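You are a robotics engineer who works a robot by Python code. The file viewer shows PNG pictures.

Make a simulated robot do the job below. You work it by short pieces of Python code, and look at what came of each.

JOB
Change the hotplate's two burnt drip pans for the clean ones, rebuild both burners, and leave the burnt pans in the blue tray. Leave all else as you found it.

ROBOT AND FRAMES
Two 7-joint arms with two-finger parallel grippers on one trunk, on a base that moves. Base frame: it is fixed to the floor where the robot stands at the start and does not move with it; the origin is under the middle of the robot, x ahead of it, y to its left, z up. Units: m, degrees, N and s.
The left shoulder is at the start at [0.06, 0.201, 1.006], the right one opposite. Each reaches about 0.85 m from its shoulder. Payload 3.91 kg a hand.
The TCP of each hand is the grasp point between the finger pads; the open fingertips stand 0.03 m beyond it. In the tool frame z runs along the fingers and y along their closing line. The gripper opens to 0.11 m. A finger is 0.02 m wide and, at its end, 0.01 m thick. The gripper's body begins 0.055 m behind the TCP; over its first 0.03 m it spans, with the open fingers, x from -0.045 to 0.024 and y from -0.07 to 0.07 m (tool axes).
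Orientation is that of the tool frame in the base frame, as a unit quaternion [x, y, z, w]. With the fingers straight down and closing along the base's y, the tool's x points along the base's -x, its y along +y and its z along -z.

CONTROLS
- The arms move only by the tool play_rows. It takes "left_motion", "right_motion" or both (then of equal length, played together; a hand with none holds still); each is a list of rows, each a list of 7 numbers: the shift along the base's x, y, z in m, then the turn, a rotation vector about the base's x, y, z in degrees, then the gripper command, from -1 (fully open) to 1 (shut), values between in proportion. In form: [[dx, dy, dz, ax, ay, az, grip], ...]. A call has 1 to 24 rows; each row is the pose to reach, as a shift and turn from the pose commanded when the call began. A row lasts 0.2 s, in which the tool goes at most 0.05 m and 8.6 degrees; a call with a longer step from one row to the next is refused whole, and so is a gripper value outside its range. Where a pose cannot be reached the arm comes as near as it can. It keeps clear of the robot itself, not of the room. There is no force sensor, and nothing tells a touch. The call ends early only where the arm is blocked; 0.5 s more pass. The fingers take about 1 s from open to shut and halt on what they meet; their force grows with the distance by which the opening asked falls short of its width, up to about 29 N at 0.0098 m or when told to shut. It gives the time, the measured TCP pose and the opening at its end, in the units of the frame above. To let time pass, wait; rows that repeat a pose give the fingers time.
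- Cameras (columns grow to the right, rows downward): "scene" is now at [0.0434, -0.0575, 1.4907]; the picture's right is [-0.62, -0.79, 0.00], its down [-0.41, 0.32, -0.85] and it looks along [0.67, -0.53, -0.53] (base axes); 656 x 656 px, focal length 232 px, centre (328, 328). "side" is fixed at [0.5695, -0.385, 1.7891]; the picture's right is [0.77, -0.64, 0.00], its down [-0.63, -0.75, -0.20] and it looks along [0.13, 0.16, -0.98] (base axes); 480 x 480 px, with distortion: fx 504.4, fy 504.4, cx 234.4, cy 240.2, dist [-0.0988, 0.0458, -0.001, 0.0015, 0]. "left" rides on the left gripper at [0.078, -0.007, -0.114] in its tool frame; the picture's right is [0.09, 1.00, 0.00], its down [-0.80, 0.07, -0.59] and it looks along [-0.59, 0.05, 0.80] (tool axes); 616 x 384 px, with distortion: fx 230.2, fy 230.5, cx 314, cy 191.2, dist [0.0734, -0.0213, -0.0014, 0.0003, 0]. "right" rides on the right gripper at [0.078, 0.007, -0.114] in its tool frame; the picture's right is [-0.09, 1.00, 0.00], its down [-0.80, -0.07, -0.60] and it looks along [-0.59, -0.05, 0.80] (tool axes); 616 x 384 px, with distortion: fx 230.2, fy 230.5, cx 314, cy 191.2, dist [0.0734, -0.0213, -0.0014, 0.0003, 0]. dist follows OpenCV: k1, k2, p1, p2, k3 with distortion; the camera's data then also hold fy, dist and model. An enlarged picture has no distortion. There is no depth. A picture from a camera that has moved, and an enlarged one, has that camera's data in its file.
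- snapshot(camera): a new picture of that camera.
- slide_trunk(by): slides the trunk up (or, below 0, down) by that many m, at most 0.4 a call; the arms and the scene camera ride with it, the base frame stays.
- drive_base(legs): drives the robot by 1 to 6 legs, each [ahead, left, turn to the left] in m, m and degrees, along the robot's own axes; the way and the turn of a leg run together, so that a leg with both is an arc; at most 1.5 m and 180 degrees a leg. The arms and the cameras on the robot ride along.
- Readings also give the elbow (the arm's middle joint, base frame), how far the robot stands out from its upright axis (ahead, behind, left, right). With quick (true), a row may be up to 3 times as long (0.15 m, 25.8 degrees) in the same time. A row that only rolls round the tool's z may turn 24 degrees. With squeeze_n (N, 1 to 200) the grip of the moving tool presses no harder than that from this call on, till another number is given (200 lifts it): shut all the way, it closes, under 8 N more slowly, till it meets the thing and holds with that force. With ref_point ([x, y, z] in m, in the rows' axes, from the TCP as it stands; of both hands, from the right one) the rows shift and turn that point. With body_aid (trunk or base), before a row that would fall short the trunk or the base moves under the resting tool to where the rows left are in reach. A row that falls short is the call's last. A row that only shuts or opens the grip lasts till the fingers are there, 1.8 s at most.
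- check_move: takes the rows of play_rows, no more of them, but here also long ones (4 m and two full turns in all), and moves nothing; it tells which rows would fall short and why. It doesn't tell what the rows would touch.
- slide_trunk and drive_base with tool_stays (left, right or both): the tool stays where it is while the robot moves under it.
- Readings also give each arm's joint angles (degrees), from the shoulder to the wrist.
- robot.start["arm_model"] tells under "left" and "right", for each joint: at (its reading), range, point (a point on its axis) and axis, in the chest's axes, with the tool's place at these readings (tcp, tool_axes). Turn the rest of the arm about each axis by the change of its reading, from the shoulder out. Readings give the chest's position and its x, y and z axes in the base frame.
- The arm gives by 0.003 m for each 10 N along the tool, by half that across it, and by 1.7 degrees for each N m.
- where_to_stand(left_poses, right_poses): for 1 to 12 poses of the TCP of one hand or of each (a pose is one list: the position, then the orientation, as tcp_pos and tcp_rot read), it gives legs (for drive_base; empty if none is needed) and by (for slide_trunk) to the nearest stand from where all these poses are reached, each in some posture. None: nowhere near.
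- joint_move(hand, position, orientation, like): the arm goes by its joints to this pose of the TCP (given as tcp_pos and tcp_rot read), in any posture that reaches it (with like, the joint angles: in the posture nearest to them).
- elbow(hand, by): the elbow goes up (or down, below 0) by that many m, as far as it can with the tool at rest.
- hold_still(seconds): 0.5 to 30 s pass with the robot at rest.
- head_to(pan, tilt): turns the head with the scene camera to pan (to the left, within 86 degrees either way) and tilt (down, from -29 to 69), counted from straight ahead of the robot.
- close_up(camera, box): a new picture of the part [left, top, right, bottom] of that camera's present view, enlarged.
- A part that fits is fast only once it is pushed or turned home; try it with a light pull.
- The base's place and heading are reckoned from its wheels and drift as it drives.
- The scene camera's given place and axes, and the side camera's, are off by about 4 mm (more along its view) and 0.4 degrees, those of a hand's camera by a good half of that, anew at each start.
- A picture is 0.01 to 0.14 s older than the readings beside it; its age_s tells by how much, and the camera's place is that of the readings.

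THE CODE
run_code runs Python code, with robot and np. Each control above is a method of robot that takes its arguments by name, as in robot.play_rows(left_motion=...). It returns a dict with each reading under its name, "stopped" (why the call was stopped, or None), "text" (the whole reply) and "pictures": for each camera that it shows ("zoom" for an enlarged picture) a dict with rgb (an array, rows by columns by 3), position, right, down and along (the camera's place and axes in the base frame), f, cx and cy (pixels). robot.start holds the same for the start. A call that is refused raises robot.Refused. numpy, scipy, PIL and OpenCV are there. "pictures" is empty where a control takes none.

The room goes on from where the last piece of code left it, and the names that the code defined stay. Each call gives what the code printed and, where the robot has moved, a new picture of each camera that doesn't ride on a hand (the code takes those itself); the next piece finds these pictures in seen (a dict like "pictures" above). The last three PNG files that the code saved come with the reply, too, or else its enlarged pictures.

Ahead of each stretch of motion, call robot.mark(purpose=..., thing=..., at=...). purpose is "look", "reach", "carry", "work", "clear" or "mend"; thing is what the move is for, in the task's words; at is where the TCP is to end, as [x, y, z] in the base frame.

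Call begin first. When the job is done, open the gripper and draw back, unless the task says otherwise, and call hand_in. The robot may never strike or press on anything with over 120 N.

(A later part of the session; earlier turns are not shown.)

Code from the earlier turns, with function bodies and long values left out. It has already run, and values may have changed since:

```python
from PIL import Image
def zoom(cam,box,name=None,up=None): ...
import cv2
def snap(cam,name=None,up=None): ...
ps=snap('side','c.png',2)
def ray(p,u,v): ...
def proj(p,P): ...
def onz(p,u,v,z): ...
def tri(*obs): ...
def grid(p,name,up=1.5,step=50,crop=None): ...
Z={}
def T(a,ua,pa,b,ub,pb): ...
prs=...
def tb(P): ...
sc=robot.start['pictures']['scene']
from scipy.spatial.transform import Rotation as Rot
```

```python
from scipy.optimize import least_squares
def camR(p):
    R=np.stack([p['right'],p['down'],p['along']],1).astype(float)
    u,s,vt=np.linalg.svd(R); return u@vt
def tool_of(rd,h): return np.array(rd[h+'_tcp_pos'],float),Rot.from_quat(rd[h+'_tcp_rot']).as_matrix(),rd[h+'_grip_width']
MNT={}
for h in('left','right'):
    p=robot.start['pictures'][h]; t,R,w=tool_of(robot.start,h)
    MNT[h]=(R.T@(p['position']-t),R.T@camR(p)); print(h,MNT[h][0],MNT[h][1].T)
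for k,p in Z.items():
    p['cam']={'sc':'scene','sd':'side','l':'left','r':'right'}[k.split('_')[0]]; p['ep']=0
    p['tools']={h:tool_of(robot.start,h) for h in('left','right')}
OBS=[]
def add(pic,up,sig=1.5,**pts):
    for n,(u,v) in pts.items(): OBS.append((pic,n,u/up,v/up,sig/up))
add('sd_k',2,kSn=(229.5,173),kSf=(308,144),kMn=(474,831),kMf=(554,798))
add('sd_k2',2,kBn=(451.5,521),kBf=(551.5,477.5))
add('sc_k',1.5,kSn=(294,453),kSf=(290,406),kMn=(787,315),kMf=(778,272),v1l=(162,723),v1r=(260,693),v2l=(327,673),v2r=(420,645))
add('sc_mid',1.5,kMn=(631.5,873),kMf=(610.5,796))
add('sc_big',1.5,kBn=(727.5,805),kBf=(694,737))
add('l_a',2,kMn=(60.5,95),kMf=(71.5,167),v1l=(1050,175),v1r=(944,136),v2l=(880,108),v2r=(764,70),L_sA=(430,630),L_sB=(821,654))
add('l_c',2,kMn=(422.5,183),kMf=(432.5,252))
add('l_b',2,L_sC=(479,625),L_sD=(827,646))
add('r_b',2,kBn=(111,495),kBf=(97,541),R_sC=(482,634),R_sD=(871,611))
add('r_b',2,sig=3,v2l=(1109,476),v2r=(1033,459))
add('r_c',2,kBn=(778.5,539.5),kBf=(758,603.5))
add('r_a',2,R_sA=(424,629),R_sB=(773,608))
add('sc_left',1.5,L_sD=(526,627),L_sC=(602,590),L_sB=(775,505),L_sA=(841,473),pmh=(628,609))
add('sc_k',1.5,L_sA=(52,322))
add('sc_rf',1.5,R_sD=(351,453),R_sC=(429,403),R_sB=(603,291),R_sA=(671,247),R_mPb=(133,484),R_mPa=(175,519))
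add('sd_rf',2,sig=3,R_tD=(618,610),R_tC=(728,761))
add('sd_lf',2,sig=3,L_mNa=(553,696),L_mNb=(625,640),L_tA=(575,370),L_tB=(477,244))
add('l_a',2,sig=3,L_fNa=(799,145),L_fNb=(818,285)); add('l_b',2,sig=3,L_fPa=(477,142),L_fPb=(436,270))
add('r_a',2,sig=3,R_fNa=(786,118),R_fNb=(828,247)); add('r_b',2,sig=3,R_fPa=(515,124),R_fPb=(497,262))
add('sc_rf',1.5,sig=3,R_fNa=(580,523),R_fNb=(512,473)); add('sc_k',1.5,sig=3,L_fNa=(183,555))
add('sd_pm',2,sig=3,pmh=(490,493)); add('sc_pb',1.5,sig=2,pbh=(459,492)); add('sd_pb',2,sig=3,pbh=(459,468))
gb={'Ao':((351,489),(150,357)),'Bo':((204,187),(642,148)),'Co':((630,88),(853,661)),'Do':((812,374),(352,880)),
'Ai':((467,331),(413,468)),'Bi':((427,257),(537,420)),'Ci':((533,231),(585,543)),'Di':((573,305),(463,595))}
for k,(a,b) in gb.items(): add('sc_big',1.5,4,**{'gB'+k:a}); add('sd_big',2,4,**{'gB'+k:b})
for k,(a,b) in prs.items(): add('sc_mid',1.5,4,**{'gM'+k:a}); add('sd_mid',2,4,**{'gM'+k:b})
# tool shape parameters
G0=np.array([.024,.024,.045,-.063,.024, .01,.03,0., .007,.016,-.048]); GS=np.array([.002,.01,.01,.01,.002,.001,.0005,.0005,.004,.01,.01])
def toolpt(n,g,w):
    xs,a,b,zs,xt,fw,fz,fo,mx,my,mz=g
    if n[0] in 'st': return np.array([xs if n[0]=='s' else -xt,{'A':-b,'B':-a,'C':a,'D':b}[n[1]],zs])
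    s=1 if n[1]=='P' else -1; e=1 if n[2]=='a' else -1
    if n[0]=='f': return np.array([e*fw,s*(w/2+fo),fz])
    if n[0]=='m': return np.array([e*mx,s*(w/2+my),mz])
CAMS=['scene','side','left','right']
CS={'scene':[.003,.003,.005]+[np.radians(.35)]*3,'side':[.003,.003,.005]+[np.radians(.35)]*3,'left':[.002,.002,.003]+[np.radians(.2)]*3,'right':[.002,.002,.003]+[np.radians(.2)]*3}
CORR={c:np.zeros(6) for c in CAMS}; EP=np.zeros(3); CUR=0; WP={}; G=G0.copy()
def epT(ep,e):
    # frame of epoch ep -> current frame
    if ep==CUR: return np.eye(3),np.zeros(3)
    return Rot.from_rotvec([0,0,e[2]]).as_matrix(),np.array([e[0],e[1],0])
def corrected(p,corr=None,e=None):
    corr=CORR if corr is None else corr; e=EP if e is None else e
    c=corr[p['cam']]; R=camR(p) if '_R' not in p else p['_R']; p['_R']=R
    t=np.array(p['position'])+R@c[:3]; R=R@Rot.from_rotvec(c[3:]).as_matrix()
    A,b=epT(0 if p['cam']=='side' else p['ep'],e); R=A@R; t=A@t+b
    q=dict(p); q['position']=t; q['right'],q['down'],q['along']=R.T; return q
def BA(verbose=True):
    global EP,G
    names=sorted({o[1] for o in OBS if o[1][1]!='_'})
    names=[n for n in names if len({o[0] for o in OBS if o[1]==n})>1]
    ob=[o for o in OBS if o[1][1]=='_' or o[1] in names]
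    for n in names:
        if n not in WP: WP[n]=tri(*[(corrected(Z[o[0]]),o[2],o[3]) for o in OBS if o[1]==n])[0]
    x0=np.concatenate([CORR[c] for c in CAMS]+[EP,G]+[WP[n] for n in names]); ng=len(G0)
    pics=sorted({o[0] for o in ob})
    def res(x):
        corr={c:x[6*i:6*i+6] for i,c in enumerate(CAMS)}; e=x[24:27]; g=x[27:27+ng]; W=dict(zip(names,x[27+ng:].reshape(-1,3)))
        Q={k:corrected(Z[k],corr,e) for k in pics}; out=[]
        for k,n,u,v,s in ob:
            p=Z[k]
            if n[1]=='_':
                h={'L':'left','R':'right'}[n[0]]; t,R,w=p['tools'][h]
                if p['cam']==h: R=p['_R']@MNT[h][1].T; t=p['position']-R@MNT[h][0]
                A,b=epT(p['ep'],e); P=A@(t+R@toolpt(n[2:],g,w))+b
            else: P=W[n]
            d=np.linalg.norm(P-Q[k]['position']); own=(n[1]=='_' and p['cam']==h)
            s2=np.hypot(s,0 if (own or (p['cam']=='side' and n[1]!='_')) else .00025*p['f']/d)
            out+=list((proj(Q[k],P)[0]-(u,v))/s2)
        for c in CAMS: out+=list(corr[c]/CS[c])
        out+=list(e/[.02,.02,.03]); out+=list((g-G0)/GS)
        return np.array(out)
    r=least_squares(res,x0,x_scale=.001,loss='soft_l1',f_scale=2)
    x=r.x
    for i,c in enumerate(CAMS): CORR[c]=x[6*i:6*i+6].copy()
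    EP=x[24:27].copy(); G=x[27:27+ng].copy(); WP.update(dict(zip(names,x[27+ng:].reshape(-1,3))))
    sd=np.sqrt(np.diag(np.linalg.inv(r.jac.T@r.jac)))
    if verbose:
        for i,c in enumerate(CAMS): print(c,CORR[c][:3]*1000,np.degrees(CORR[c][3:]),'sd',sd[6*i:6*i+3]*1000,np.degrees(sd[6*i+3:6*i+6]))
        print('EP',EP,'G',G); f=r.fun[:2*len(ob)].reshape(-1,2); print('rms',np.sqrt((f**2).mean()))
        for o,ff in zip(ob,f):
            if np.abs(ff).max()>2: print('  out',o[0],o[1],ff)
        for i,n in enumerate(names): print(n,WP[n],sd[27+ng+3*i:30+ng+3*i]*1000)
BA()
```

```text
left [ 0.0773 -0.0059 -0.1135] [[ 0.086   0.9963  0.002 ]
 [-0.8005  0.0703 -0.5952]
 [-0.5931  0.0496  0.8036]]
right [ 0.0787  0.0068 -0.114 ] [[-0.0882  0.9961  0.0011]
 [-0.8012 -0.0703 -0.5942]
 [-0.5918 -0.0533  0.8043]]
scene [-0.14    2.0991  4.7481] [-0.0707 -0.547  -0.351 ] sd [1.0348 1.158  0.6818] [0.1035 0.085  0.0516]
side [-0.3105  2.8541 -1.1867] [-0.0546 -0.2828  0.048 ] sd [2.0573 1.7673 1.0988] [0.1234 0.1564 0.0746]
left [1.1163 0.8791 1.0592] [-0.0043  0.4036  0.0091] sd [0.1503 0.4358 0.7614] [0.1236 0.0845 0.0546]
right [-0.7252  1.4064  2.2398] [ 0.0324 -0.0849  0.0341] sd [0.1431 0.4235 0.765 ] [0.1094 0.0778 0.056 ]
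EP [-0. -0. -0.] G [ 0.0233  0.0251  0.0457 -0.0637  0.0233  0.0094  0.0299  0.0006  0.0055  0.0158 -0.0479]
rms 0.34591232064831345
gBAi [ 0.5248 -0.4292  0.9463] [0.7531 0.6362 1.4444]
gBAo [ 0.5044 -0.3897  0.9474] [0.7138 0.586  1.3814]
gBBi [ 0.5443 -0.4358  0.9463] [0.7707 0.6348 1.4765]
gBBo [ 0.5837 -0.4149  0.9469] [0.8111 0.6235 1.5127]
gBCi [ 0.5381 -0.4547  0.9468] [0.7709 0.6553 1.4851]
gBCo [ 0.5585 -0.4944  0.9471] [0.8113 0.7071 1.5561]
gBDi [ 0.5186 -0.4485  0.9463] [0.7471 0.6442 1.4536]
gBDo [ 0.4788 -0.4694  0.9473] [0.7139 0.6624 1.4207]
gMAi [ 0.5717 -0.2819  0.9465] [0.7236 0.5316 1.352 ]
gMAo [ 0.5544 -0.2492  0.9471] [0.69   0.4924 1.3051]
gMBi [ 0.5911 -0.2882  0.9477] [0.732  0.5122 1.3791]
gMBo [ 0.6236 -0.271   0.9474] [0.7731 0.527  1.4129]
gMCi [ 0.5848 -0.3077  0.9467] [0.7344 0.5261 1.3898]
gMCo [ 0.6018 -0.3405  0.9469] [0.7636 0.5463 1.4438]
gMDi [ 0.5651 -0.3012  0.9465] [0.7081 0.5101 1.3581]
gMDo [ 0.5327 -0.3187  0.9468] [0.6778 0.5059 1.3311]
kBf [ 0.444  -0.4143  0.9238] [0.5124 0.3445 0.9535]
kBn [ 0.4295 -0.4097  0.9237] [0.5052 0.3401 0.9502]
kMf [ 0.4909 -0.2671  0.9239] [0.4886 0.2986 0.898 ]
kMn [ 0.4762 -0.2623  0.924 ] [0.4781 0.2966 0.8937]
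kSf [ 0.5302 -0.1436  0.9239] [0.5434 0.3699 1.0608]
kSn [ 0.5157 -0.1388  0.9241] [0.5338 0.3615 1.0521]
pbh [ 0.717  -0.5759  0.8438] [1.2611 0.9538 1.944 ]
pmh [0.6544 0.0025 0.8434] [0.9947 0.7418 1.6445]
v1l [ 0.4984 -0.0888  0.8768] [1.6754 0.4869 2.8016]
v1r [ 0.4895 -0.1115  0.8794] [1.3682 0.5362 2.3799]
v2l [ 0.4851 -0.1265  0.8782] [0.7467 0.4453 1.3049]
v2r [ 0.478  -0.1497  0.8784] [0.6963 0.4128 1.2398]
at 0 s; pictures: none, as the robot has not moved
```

```python
from scipy.ndimage import map_coordinates, gaussian_filter
def C(k): return corrected(Z[k])
def circ(c,r,a=None,n=180):
    a=np.linspace(0,360,n,endpoint=False) if a is None else np.asarray(a,float)
    a=np.radians(a); return np.array(c)+r*np.stack([np.cos(a),np.sin(a),0*a],1)
def fitc(obs,x0,fix={}):
    # obs: list of (pic,up,[(u,v)...]) ; x=(cx,cy,z,r)
    rays=[ray(C(k),u/up,v/up) for k,up,pts in obs for u,v in pts]
    fr=[i for i in range(4) if i not in fix]
    def full(y):
        x=np.array(x0,float); x[fr]=y
        for i,v in fix.items(): x[i]=v
        return x
    def res(y):
        x=full(y); return np.array([np.linalg.norm((o+d*(x[2]-o[2])/d[2])[:2]-x[:2])-x[3] for o,d in rays])*1000
    r=least_squares(res,np.array(x0,float)[fr],x_scale=.001,loss='soft_l1',f_scale=.3); return full(r.x),np.round(r.fun,2)
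def over(k,name,circs=(),pts=(),up=2,lines=()):
    p=C(k); im=cv2.resize(p['rgb'],None,fx=up,fy=up,interpolation=cv2.INTER_CUBIC)
    im=(255*(im/255.)**.75).astype(np.uint8)
    cols=[(255,0,0),(0,255,0),(0,200,255),(255,255,0),(255,0,255),(255,128,0),(255,255,255)]
    for i,c in enumerate(circs):
        for q in proj(p,circ(c[:3],c[3],n=90))*up-.5: cv2.circle(im,(int(round(q[0]*16)),int(round(q[1]*16))),20,cols[i%7],-1,cv2.LINE_AA,4)
    for P in pts:
        q=proj(p,P)[0]*up-.5; cv2.drawMarker(im,(int(round(q[0])),int(round(q[1]))),(255,0,255),cv2.MARKER_CROSS,12,1)
    for A,B in lines:
        a,b=proj(p,np.array([A,B]))*up-.5; cv2.line(im,tuple(int(round(x)) for x in a),tuple(int(round(x)) for x in b),(0,255,0),1,cv2.LINE_AA)
    Image.fromarray(im).save(name)
cB=np.mean([WP['gB'+k] for k in gb],0); cM=np.mean([WP['gM'+k] for k in gb],0); print(cB,cM)
rimB,e=fitc([('sd_big',2,[(92,490),(900,490),(495,71),(500,912),(212,190),(785,200),(210,785),(790,778)]),('sc_big',1.5,[(136,490),(861,480),(500,731),(300,262),(700,271)])],[*cB[:2],.91,.068]); print('rimB',rimB,e)
capB,e=fitc([('sd_big',2,[(273,500),(724,500),(498,267),(500,738)]),('sc_big',1.5,[(299,355),(500,222),(497,493),(693,345)])],[*cB[:2],.935,.036]); print('capB',capB,e)
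rimM,e=fitc([('sd_mid',2,[(85,480),(873,480),(480,83),(480,873)]),('sc_mid',1.5,[(161,530),(843,470),(470,739),(700,272),(320,307)])],[*cM[:2],.91,.058]); print('rimM',rimM,e)
capM,e=fitc([('sd_mid',2,[(259,460),(676,460),(467,248),(467,668)]),('sc_mid',1.5,[(310,385),(505,244),(470,501),(663,345)])],[*cM[:2],.935,.03]); print('capM',capM,e)
pB,e=fitc([('sd_pb',2,[(100,450),(855,500),(455,91),(505,865)]),('sc_pb',1.5,[(174,460),(745,460),(460,293),(460,634)])],[.717,-.576,.86,.068]); print('pB',pB,e)
hB,e=fitc([('sd_pb',2,[(373,465),(545,472),(457,378),(462,558)]),('sc_pb',1.5,[(393,493),(525,493),(459,451),(459,533)])],[.717,-.576,.843,.015]); print('holeB',hB,e)
pM,e=fitc([('sd_pm',2,[(132,490),(822,460),(490,145),(465,801)])],[.654,0.002,.86,.058],{2:pB[2]}); print('pM',pM,e)
hM,e=fitc([('sd_pm',2,[(410,495),(570,490),(492,417),(488,569)])],[.654,0.002,.843,.015],{2:hB[2]}); print('holeM',hM,e)
for z in (.836,.838,.84,.842): print(z,np.linalg.norm(onz(C('sc_pb'),460/1.5,683/1.5,z)[:2]-pB[:2]))
for z in (.892,.894,.896,.898,.9): print(z,np.linalg.norm(onz(C('sc_big'),500/1.5,772/1.5,z)[:2]-rimB[:2]))
over('sc_big','a.png',[rimB,capB],up=1.5); over('sc_mid','b.png',[rimM,capM],up=1.5); over('l_c','c.png',[rimM,capM,rimB])
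```

```text
[ 0.5314 -0.4421  0.9468] [ 0.5781 -0.2948  0.947 ]
rimB [ 0.5314 -0.4417  0.9038  0.0659] [-0.04  0.06  0.19  0.3   0.22 -0.03 -0.14 -0.11 -0.29  0.36 -0.18  0.1  -0.69]
capB [ 0.5314 -0.442   0.9296  0.0357] [ 0.01  0.03 -0.04  0.54  0.04 -0.01 -0.01 -0.65]
rimM [ 0.578  -0.2949  0.9033  0.0579] [ 0.14  0.08  0.22 -0.09  0.09  0.27 -0.77 -0.04 -0.55]
capM [ 0.578  -0.2946  0.9294  0.0299] [-0.11 -0.07 -0.06  0.14 -0.08  0.36  0.33 -0.55]
pB [ 0.7173 -0.5763  0.8542  0.0656] [ 0.22  0.23 -0.16  0.02  0.22  0.01 -0.3  -0.32]
holeB [ 0.717  -0.5758  0.844   0.0154] [-0.21 -0.2   0.05  0.06 -0.08 -0.09  0.26  0.28]
pM [0.6543 0.0027 0.8542 0.0576] [-0.11 -0.11  0.1   0.11]
holeM [0.6543 0.0022 0.844  0.0135] [-0.02 -0.02  0.02  0.02]
0.836 0.05988417735965653
0.838 0.06230621914323057
0.84 0.06472826108992312
0.842 0.06715030318208359
0.892 0.06386504475767955
0.894 0.06572976436204082
0.896 0.06759450000999923
0.898 0.0694592504094132
0.9 0.07132401440326205
at 0 s; pictures: a.png, b.png, c.png
```

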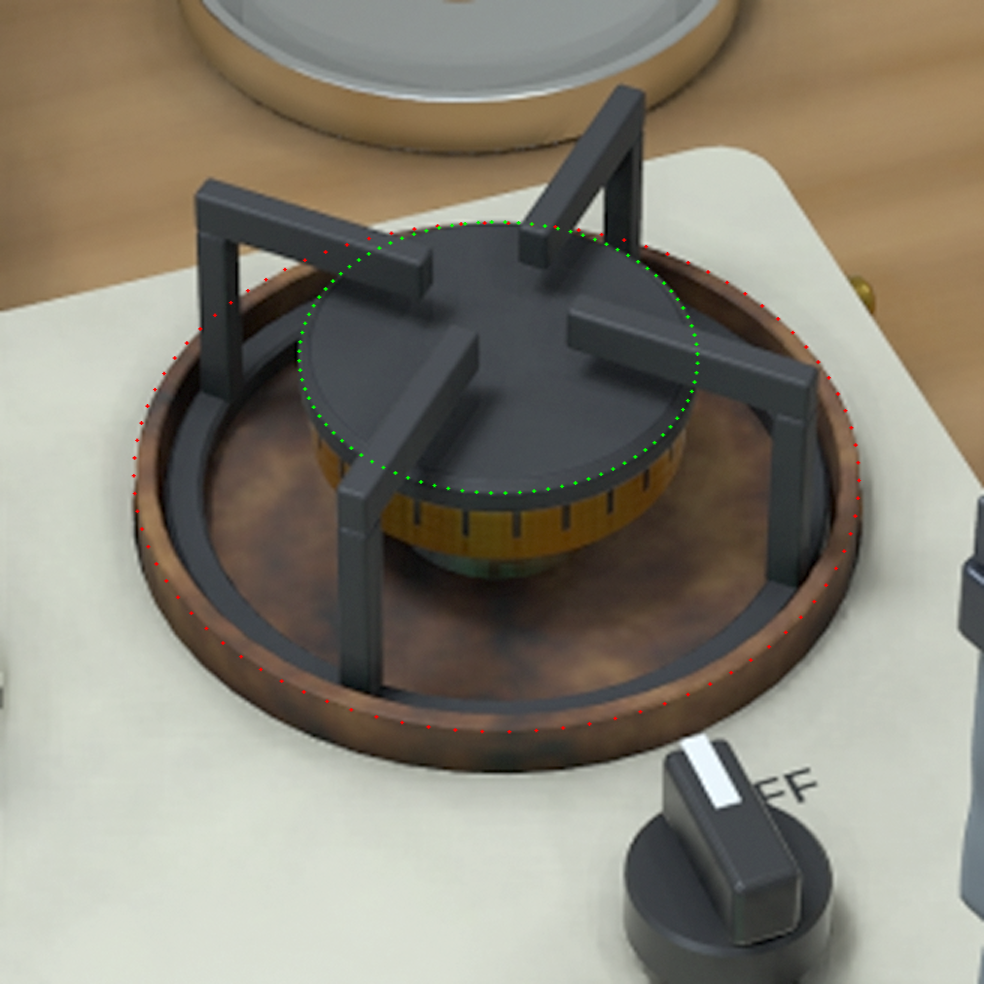

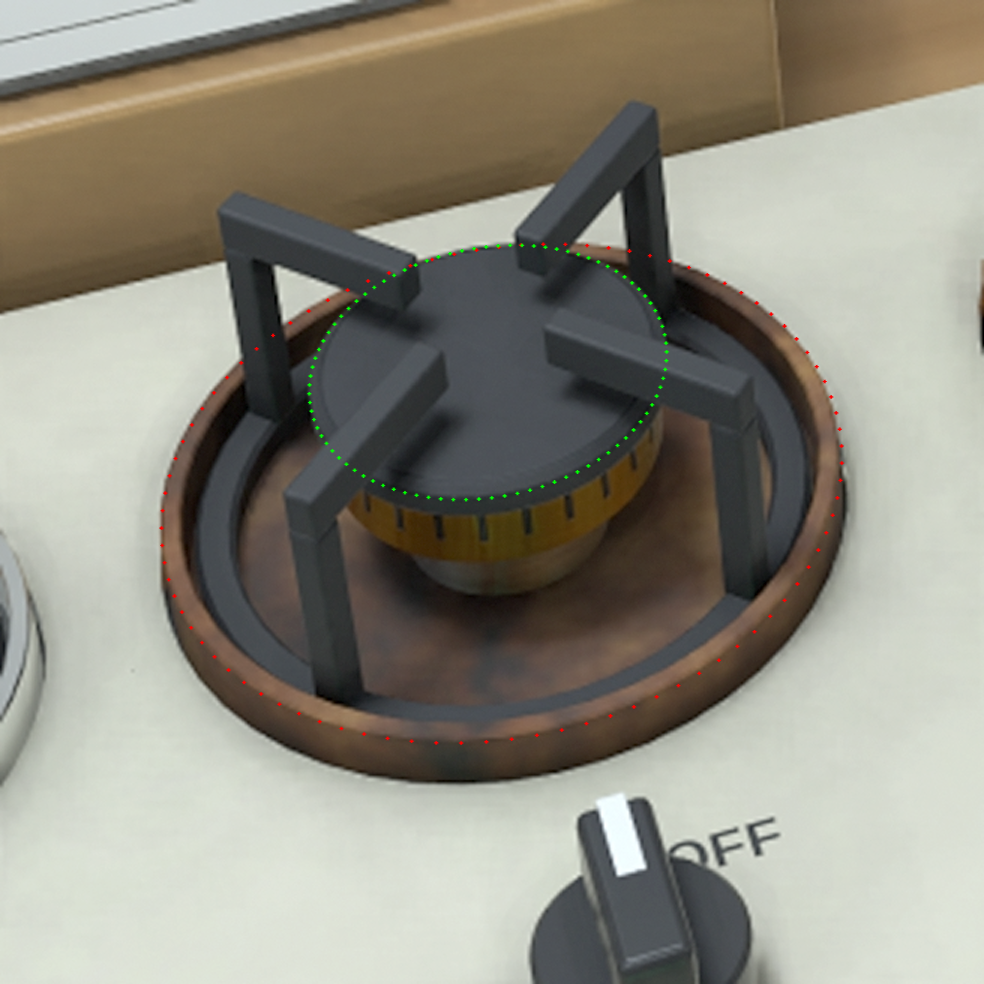

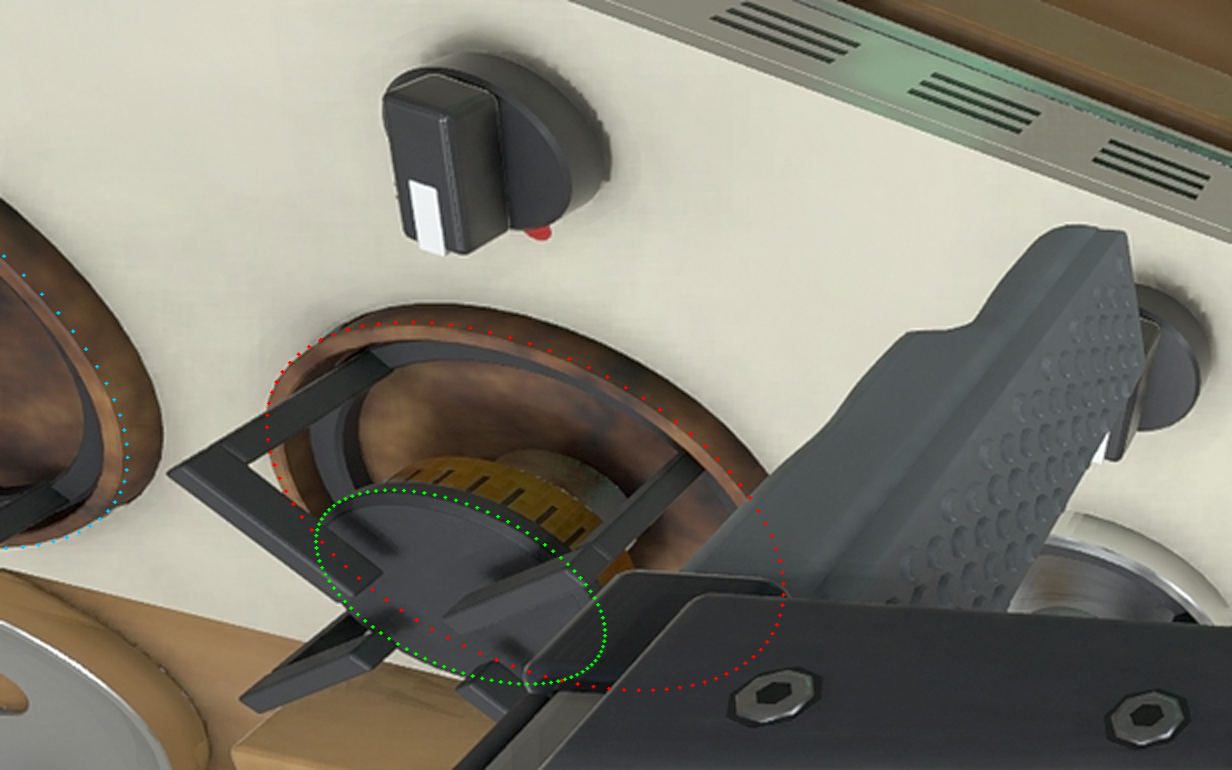

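```python
d=WP['kSn']+WP['kSf']-WP['kBn']-WP['kBf']; th=np.arctan2(d[1],d[0])-np.pi/2; print(np.degrees(th))
U=np.array([np.cos(th),np.sin(th),0]); V=np.array([-np.sin(th),np.cos(th),0]); O=np.zeros(3)
def tb(P): P=np.array(P[:3])-O; return np.array([P@U,P@V,P[2]])
def wb(u,v,z): return O+u*U+v*V+np.array([0,0,z])
def axdist(k,up,u,v,c):
    o,d=ray(C(k),u/up,v/up); t=((c[:2]-o[:2])@d[:2])/(d[:2]@d[:2]); P=o+t*d; return np.linalg.norm(P[:2]-c[:2]),P[2]
print('head big',axdist('sc_big',1.5,310,425,cB),axdist('sc_big',1.5,688,430,cB),'mid',axdist('sc_mid',1.5,662,430,cM),'stem mid',axdist('sc_mid',1.5,608,522,cM))
def zatr(k,up,u,v,c,r):
    o,d=ray(C(k),u/up,v/up); a=d[:2]@d[:2]; b=2*d[:2]@(o[:2]-c[:2]); cc=(o[:2]-c[:2])@(o[:2]-c[:2])-r*r; t=(-b-np.sqrt(b*b-4*a*cc))/2/a; return (o+t*d)[2]
print('cap bottom',zatr('sc_big',1.5,500,509,cB,.0357),zatr('sc_mid',1.5,480,515,cM,.03),'brass bottom',zatr('sc_big',1.5,500,559,cB,.0342),zatr('sc_mid',1.5,485,563,cM,.029),'stem bottom',zatr('sc_mid',1.5,490,595,cM,.018),zatr('sc_big',1.5,500,577,cB,.02))
ps['cam']='side'; ps['ep']=0; Z['sd0']=ps; sc['cam']='scene'; sc['ep']=0; Z['sc0']=sc
for n,P in dict(cB=cB,cM=cM,pB=pB,pM=pM).items(): print(n,tb(P))
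for n,(u,v,z) in dict(tblFL=(65,72,.841),tblF=(390,955,.841),tblBR=(892,888,.841),tblR=(760,957,.841),hpFL=(196,455,.894),hpFR=(370,922,.894),hpBR=(607,822,.894),hpBL=(417,368,.894),gas=(583,845,.865),
   trayF0=(305,0,.86),trayF1=(390,190,.86),trayB0=(475,0,.86),standL=(375,210,.9),standR=(555,635,.9)).items(): print(n,tb(onz(C('sd0'),u/2,v/2,z)))
print('grey corner',tb(onz(C('sc0'),430,418,.84)),'grey leg foot',tb(onz(C('sc0'),392,520,0)),'leg foot',tb(onz(C('sc0'),370,500,0)),tb(onz(C('sc0'),160,594,0)))
print('shelf',tb(onz(C('sc0'),137,539,.25)),tb(onz(C('sc0'),368,451,.25)))
R0=np.diag([-1.,1,-1])
def Rdown(yaw): return Rot.from_euler('z',yaw+np.degrees(th),degrees=True).as_matrix()@R0
def reach(h,u,v,z,yaw,u0,v0):
    P=np.array([u-u0,v-v0,z]); t,R,w=tool_of(robot.start,h)
    r=robot.check_move(**{h+'_motion':[[*(P-t),0,0,yaw,-1]]}); return r['text']
for a in [('left',.80,.40,.875,45),('left',.80,.54,.875,45),('left',.594,-.213,.925,45),('left',.60,-.06,.925,45),('left',.58,.245,.875,45),('right',.812,-.378,.875,-45),('right',.78,-.455,.885,-45),('right',.64,-.105,.945,-45),('right',.58,-.42,.915,-45)]:
    print(a,reach(*a,.19,0))
```

```text
-17.653841644934158
head big (np.float64(0.03405597768068004), np.float64(0.9135209293978802)) (np.float64(0.03432996567182929), np.float64(0.91320900946032)) mid (np.float64(0.027598000333179475), np.float64(0.9094320697283617)) stem mid (np.float64(0.016741872627624978), np.float64(0.8889799080235559))
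cap bottom 0.9259157904659925 0.9255987290713997 brass bottom 0.9126205609224721 0.9134335283857846 stem bottom 0.8940793669700652 0.8942521156581945
cB [ 0.6404 -0.2601  0.9468]
cM [ 0.6403 -0.1056  0.947 ]
pB [ 0.8583 -0.3317  0.8542]
pM [0.6227 0.201  0.8542]
tblFL [0.4953 0.5729 0.841 ]
tblF [ 0.4983 -0.3864  0.841 ]
tblBR [ 0.9395 -0.5095  0.841 ]
tblR [ 0.8032 -0.5156  0.841 ]
hpFL [0.5017 0.0948 0.894 ]
hpFR [ 0.5016 -0.3445  0.894 ]
hpBR [ 0.7201 -0.3448  0.894 ]
hpBL [0.7208 0.094  0.894 ]
gas [ 0.6947 -0.3596  0.865 ]
trayF0 [0.7647 0.5369 0.86  ]
trayF1 [0.7676 0.2909 0.86  ]
trayB0 [0.9324 0.4654 0.86  ]
standL [0.7419 0.2558 0.9   ]
standR [ 0.7413 -0.1809  0.9   ]
grey corner [ 0.4081 -0.5201  0.84  ] grey leg foot [ 0.4204 -0.5264  0.    ] leg foot [ 0.5393 -0.4622  0.    ] [ 0.5348  0.5483 -0.    ]
shelf [0.6599 0.5735 0.25  ] [ 0.6679 -0.4931  0.25  ]
('left', 0.8, 0.4, 0.875, 45) every row is in reach
('left', 0.8, 0.54, 0.875, 45) every row is in reach
('left', 0.594, -0.213, 0.925, 45) every row is in reach
('left', 0.6, -0.06, 0.925, 45) every row is in reach
('left', 0.58, 0.245, 0.875, 45) every row is in reach
('right', 0.812, -0.378, 0.875, -45) every row is in reach
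('right', 0.78, -0.455, 0.885, -45) every row is in reach
('right', 0.64, -0.105, 0.945, -45) right hand would fall short: row 1 (row 1: the arm would meet the other arm; short by 0.052 m and 7.0 degrees; no clear posture reaches the last pose from here; it does with the base 0.1 m ahead and 0.0 to the left; it does with the tool turned by [0.0, 30.0, 0.0] degrees about the base axes; with body_aid the robot looks for a place from which the rows are in reach)
('right', 0.58, -0.42, 0.915, -45) every row is in reach
at 0 s; pictures: scene, side
```

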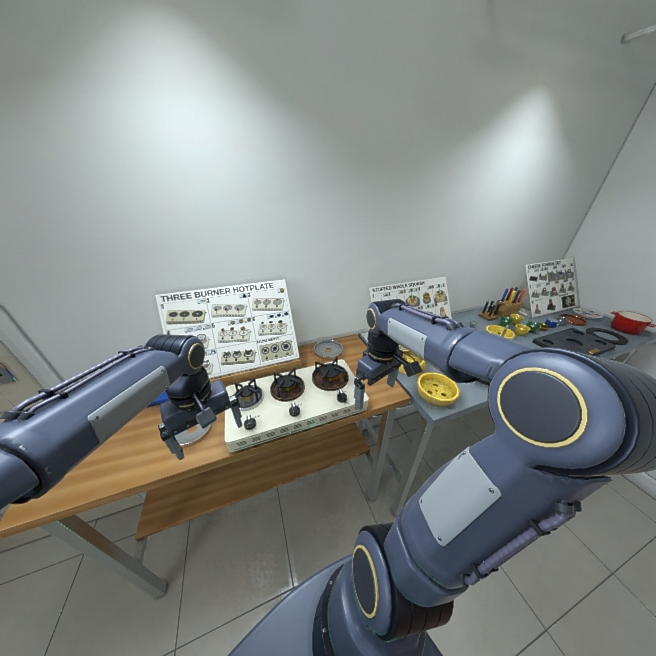

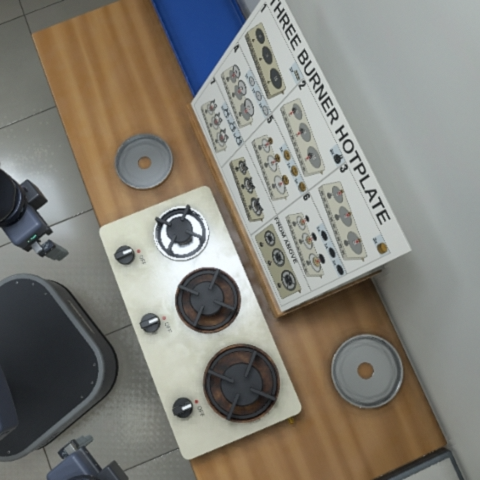

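```python
def show(r): print(r['text'])
tR=wb(.19+.306,-.414,1.049)
robot.mark(purpose='reach',thing='hotplate',at=[float(x) for x in tR])
r=robot.drive_base(legs=[[.185,-.03,-17.45]]); show(r)
r=robot.head_to(pan=0,tilt=48); show(r); LAST=r
```

```text
time: 1.9
left_tcp_pos: [0.5904, -0.2338, 1.0394]
left_tcp_rot: [0.153, 0.988, 0.002, -0.002]
left_grip_width: 0.1101
left_joint angles: [-42.3, 37.9, -5.3, 75.9, -12.7, 79.1, 41.6]
left_elbow: [0.4308, 0.0319, 1.3028]
right_tcp_pos: [0.3457, -0.5453, 1.049]
right_tcp_rot: [0.154, 0.988, 0.002, -0.001]
right_grip_width: 0.1102
right_joint angles: [25.3, -7.1, 0.2, 102.4, -18.5, 76.7, -22.0]
right_elbow: [0.1152, -0.3538, 1.3276]
trunk travel left (down, up): [-0.45, 0.14]
robot x, y, heading: [0.1808, -0.0571, -17.6]
stands out: [0.498, 0.287, 0.298, 0.484]
chest position: [0.1812, -0.0606, 1.0045]
chest axes: [[0.9533, -0.302, -0.0017], [0.302, 0.9533, 0.0011], [0.0013, -0.0016, 1.0]]
head pan, tilt: [-38.1, 31.6]
time: 3.3
left_tcp_pos: [0.5898, -0.2323, 1.0393]
left_tcp_rot: [0.153, 0.988, 0.001, -0.001]
left_grip_width: 0.1101
left_joint angles: [-42.3, 37.9, -5.3, 76.0, -12.7, 79.1, 41.6]
left_elbow: [0.4308, 0.0319, 1.3028]
right_tcp_pos: [0.3453, -0.5461, 1.0494]
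right_tcp_rot: [0.154, 0.988, 0.001, 0.0]
right_grip_width: 0.1102
right_joint angles: [25.3, -7.1, 0.2, 102.4, -18.5, 76.7, -22.0]
right_elbow: [0.1069, -0.351, 1.3263]
trunk travel left (down, up): [-0.45, 0.14]
robot x, y, heading: [0.1807, -0.057, -17.6]
stands out: [0.497, 0.287, 0.298, 0.484]
chest position: [0.1807, -0.0602, 1.0045]
chest axes: [[0.9534, -0.3018, -0.0013], [0.3018, 0.9534, 0.001], [0.001, -0.0013, 1.0]]
head pan, tilt: [-0.1, 47.9]
at 3 s; pictures: scene, side
```

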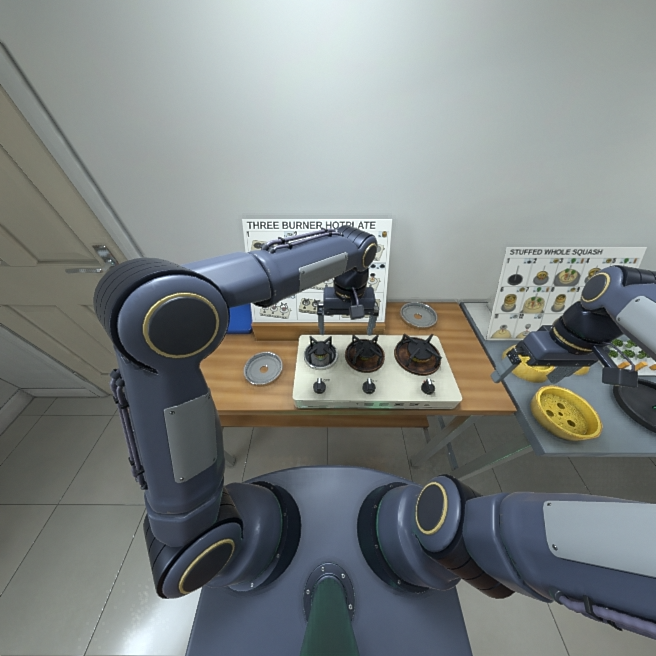

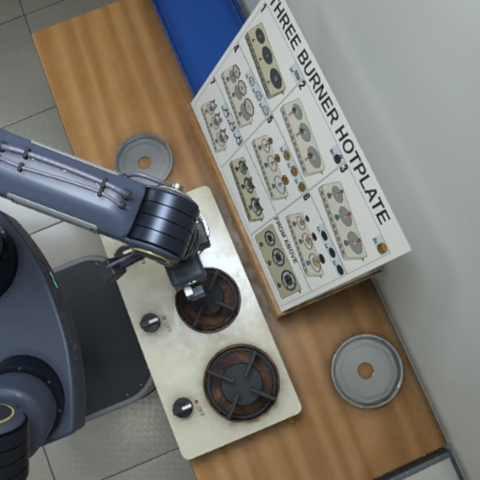

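```python
def shot(k,cam,box=None,name=None,up=None,gam=None):
    r=robot.close_up(camera=cam,box=box) if box else robot.snapshot(camera=cam)
    p=dict(r['pictures']['zoom' if box else cam]); p['cam']=cam; p['ep']=1
    rd=r if 'left_tcp_pos' in r else LAST
    p['tools']={h:tool_of(rd,h) for h in('left','right')}; Z[k]=p
    if name:
        up=up or (1.5 if cam=='scene' else 2)
        im=cv2.resize(p['rgb'],None,fx=up,fy=up,interpolation=cv2.INTER_CUBIC)
        if gam: im=(255*(im/255.)**gam).astype(np.uint8)
        Image.fromarray(im).save(name)
    return r
r=shot('sc1_a','scene',[295,315,390,410],'a.png',gam=.8); print([k for k in r])
shot('sc1_b','scene',[375,300,470,400],'b.png',gam=.8)
shot('l1','left',None,'c.png',gam=.8)
```

```text
['stopped', 'text', '6.90 times; it has an f, cx and cy of its own', 'pictures']
at 3 s; pictures: a.png, b.png, c.png
```

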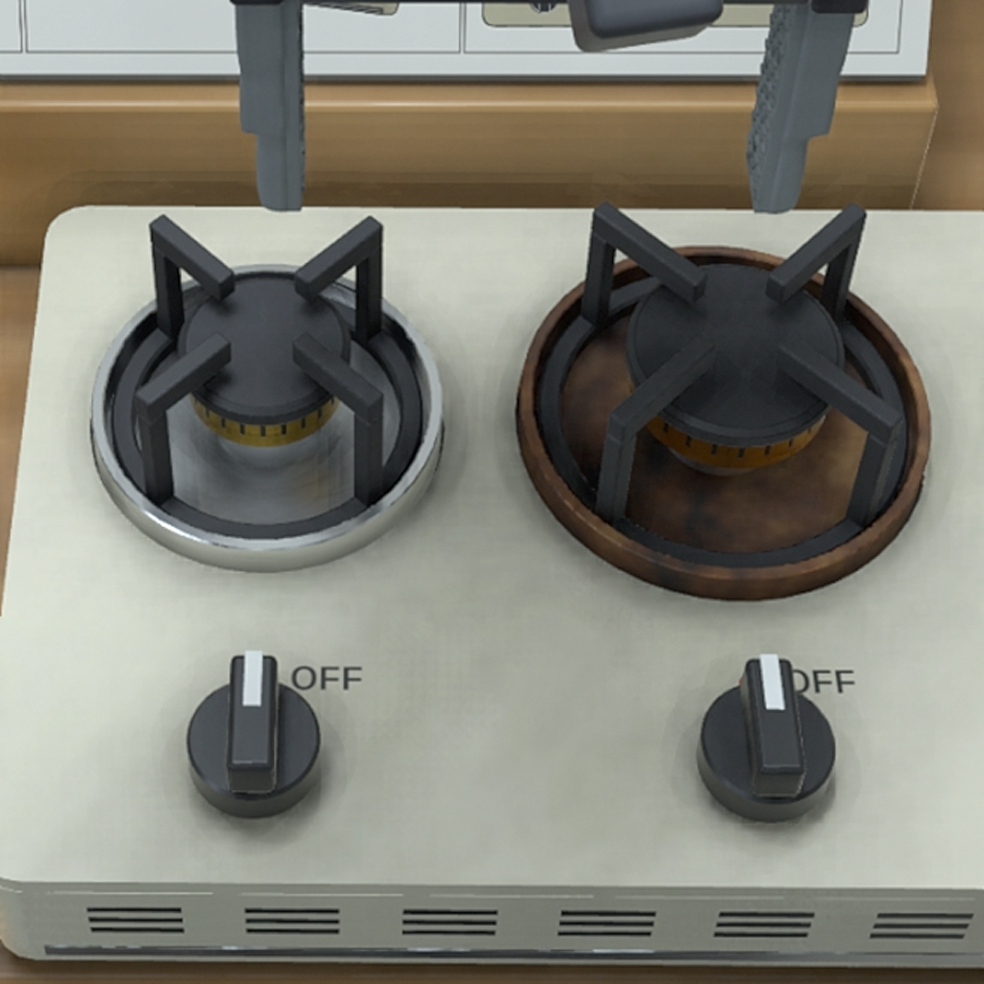

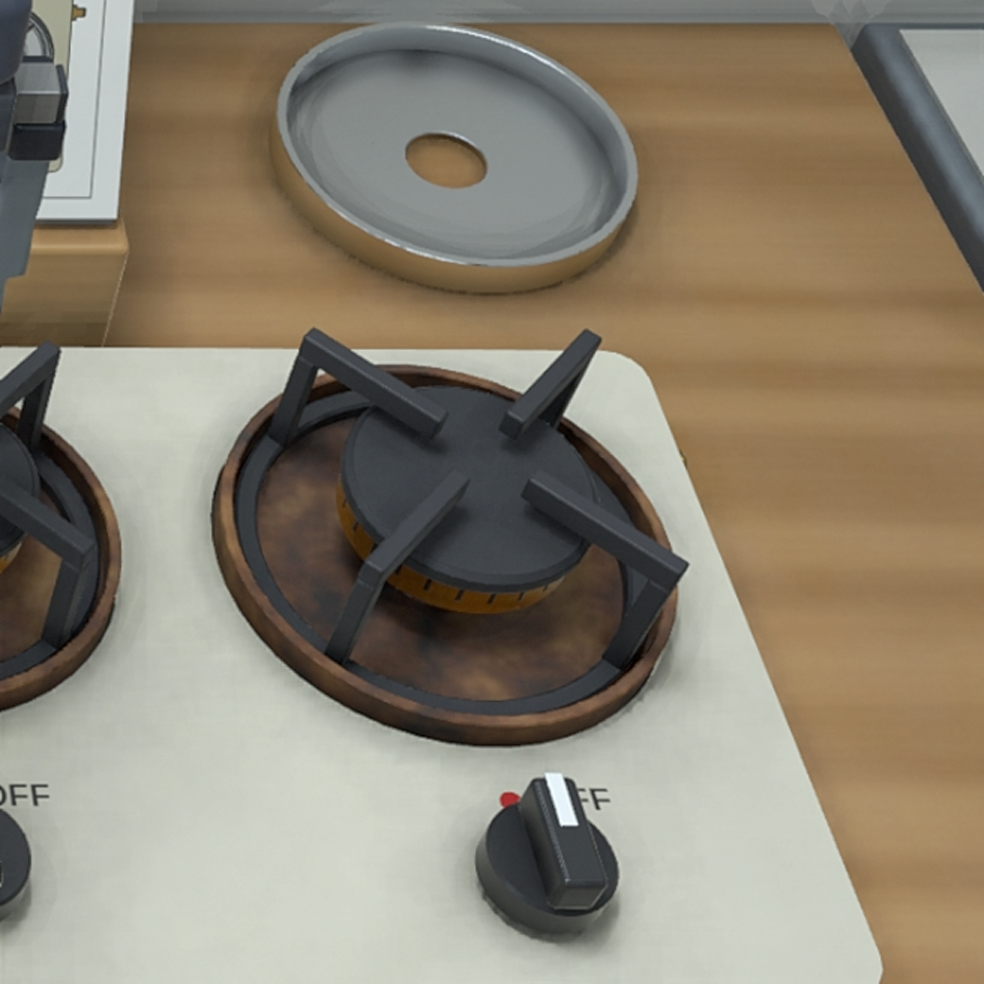

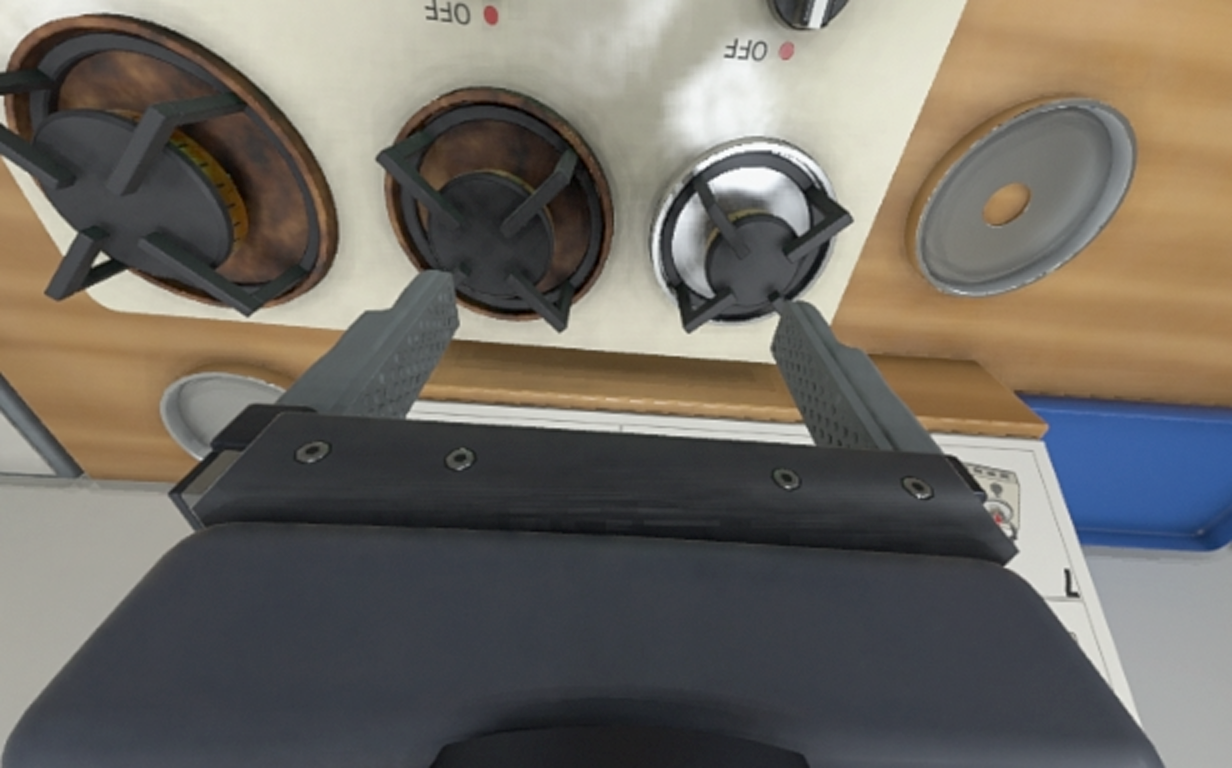

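```python
shot('l1_a','left',[170,0,440,170],'a.png',gam=.7)
shot('r1','right',None,'b.png',gam=.8)
shot('sd1_l','side',[120,225,220,325],'c.png',gam=.8)
```

```text
at 3 s; pictures: a.png, b.png, c.png
```

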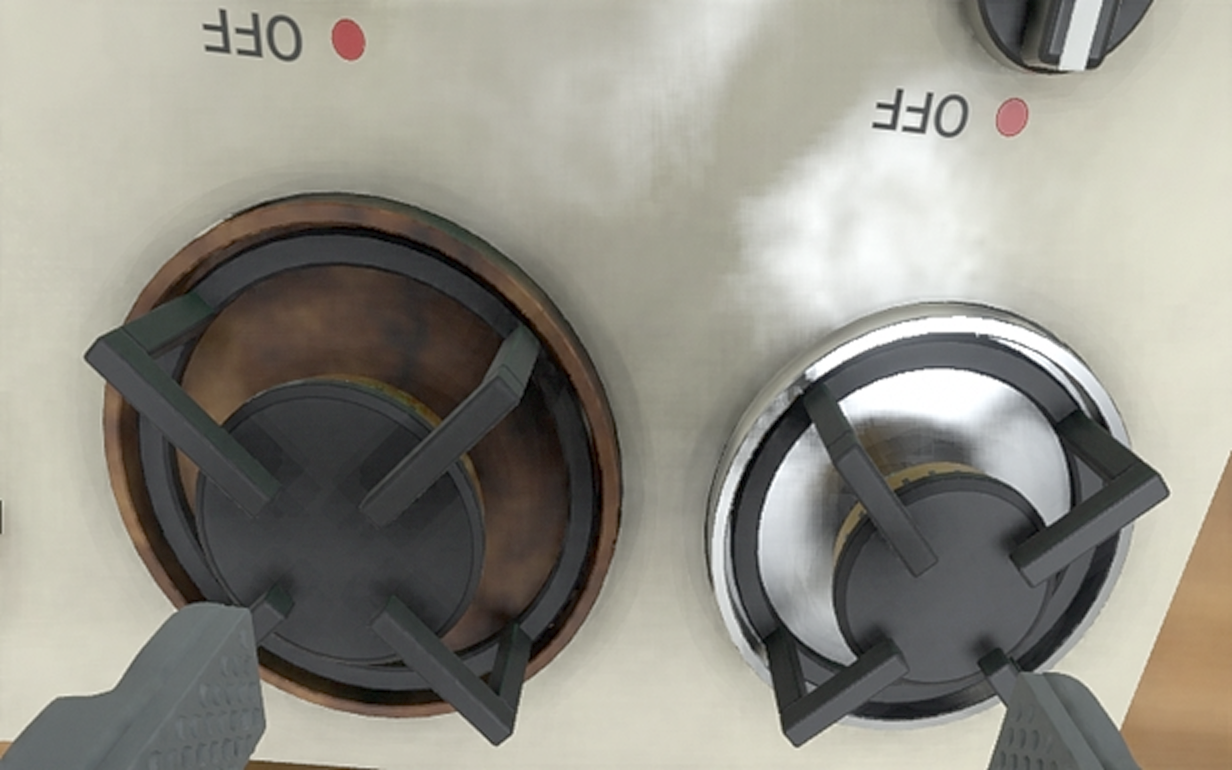

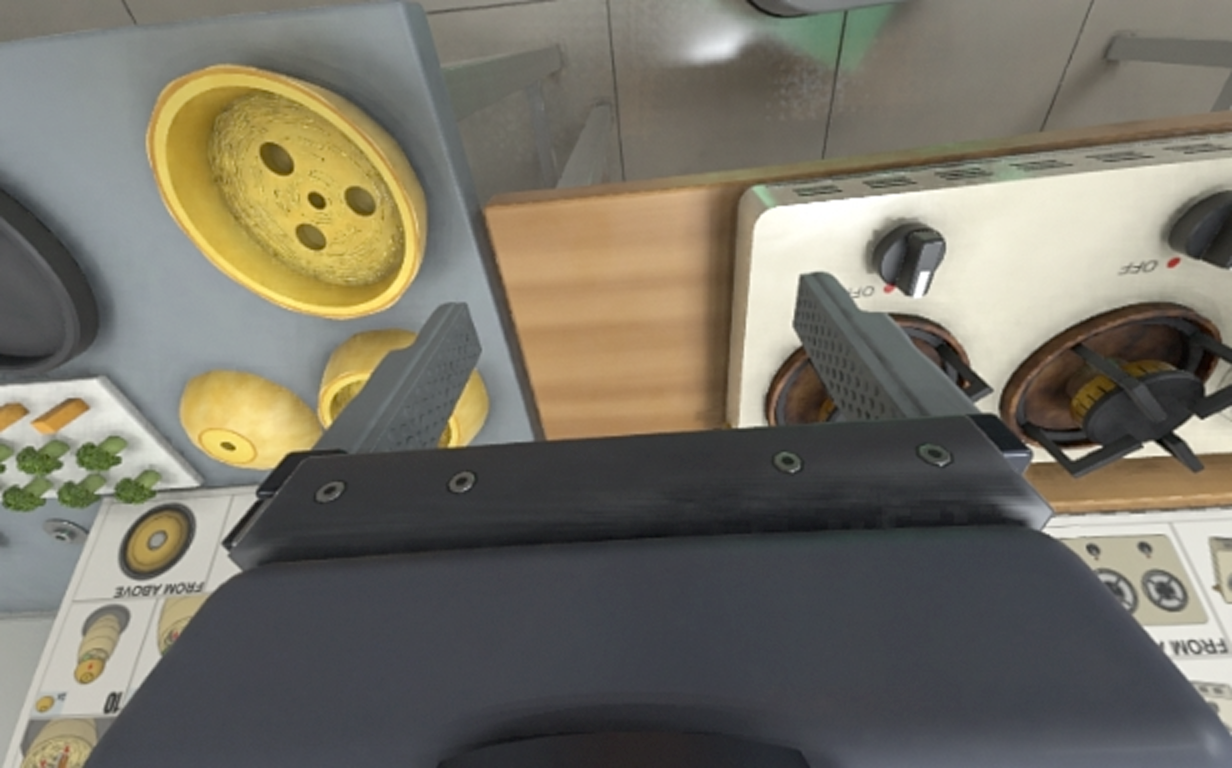

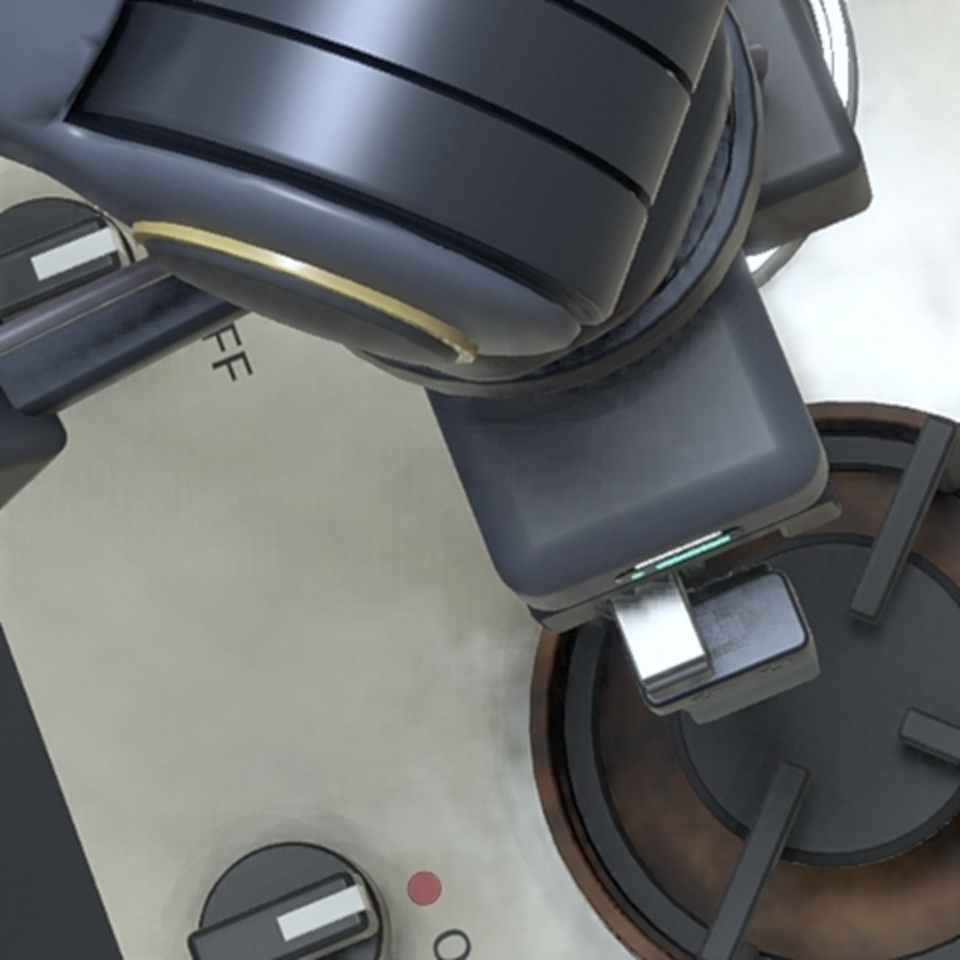

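```python
add('sc1_a',1.5,kSn=(252,705),kSf=(253,651),kMn=(775,709),kMf=(768.5,655),v1l=(89,909),v1r=(182,909),v2l=(246,910),v2r=(339,911))
add('sc1_a',1.5,4,gMAo=(618,417),gMBo=(601,205),gMCo=(858,207),gMDo=(892,416))
add('sc1_b',1.5,kBn=(569.5,824),kBf=(553,773),dotB=(510,800),pbh=(446,160))
add('sc1_b',1.5,4,gBAo=(371,568),gBBo=(309,331),gBCo=(594,333),gBDo=(684,568))
add('l1_a',2,dotM=(348,39),dotS=(1012,117),kSf=(1072,70))
add('l1_a',2,4,gMBo=(503,739),gMDo=(92,349),gMAi=(372,517),gMBi=(380,619),gMDi=(260,504))
add('l1',2,pmh=(1007,205))
add('sd_k',2,dotS=(375.5,155.5),dotM=(616.5,790)); add('sd_k2',2,dotB=(617,433))
add('r1',2,dotM=(1173.5,263.5),kBn=(925.5,272),kBf=(918,297))
CUR=1
BA()
shot('r1_a','right',[420,90,616,200],'a.png',gam=.8)
shot('l1_t','left',[440,120,616,300],'b.png',gam=.8)
shot('sc1_l','scene',[300,250,400,350],'c.png',gam=.7)
```

```text
scene [-0.1021  2.9264  4.5568] [-0.0464 -0.5268 -0.3019] sd [0.8407 0.8656 0.6277] [0.084  0.0711 0.0403]
side [-0.41    3.639  -0.3865] [-0.0163 -0.2743  0.079 ] sd [1.9234 1.6486 1.0112] [0.1139 0.1455 0.0714]
left [1.1476 0.1847 1.6123] [-0.1734  0.4036  0.0744] sd [0.1218 0.3762 0.6504] [0.1006 0.0624 0.0472]
right [-0.7846  0.9067  2.7489] [ 0.0197 -0.0575  0.0255] sd [0.1298 0.3761 0.6528] [0.0896 0.0707 0.0531]
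EP [ 0.0013 -0.0007  0.0014] G [ 0.0235  0.0251  0.0457 -0.0631  0.0233  0.0094  0.0304  0.0005  0.0055  0.0156 -0.0468]
rms 0.5082508351118552
  out l_a v2l [-2.486   0.2583]
dotB [ 0.4532 -0.4165  0.8945] [0.4151 0.3968 1.2892]
dotM [ 0.4996 -0.2695  0.8949] [0.3792 0.2829 1.161 ]
dotS [ 0.5389 -0.1455  0.8932] [0.4083 1.1001 4.0584]
gBAi [ 0.5265 -0.4292  0.9457] [0.6775 0.6279 1.4124]
gBAo [ 0.5061 -0.3896  0.9463] [0.6165 0.5656 1.3236]
gBBi [ 0.546  -0.4358  0.9458] [0.6875 0.6184 1.4413]
gBBo [ 0.5855 -0.4148  0.9464] [0.7002 0.5933 1.3921]
gBCi [ 0.5398 -0.4547  0.9462] [0.6922 0.6399 1.45  ]
gBCo [ 0.5602 -0.4943  0.9465] [0.7038 0.6714 1.4196]
gBDi [ 0.5204 -0.4485  0.9457] [0.6706 0.6294 1.4208]
gBDo [ 0.4805 -0.4694  0.9464] [0.6178 0.6391 1.3222]
gMAi [ 0.573 -0.282  0.946] [0.5732 0.4684 1.2756]
gMAo [ 0.556  -0.2492  0.9467] [0.5823 0.4494 1.2367]
gMBi [ 0.5925 -0.2882  0.947 ] [0.5881 0.4522 1.2907]
gMBo [ 0.625  -0.2712  0.947 ] [0.639  0.4523 1.2704]
gMCi [ 0.5864 -0.3077  0.9462] [0.633  0.5101 1.3565]
gMCo [ 0.6035 -0.3404  0.9464] [0.6452 0.512  1.3279]
gMDi [ 0.5662 -0.3014  0.9463] [0.5768 0.4865 1.2811]
gMDo [ 0.5341 -0.3186  0.9468] [0.5    0.4651 1.1957]
kBf [ 0.4458 -0.4144  0.9231] [0.3769 0.3166 0.8914]
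kBn [ 0.4313 -0.4098  0.923 ] [0.372  0.3148 0.8887]
kMf [ 0.4926 -0.267   0.9231] [0.3405 0.2671 0.8601]
kMn [ 0.478  -0.2623  0.9232] [0.3318 0.2643 0.8515]
kSf [ 0.5316 -0.1436  0.9234] [0.3421 0.2595 0.9722]
kSn [ 0.5173 -0.1388  0.9236] [0.3805 0.272  0.9794]
pbh [ 0.7188 -0.5757  0.8431] [1.0296 0.8395 1.692 ]
pmh [0.6559 0.0026 0.8429] [0.7578 0.6778 1.4229]
v1l [ 0.5008 -0.089   0.8748] [1.2613 0.3646 2.3468]
v1r [ 0.4922 -0.1118  0.8772] [1.0862 0.4002 2.1105]
v2l [ 0.4869 -0.1267  0.8776] [0.6302 0.3602 1.2799]
v2r [ 0.4798 -0.1496  0.8777] [0.5552 0.3329 1.1891]
at 3 s; pictures: a.png, b.png, c.png
```

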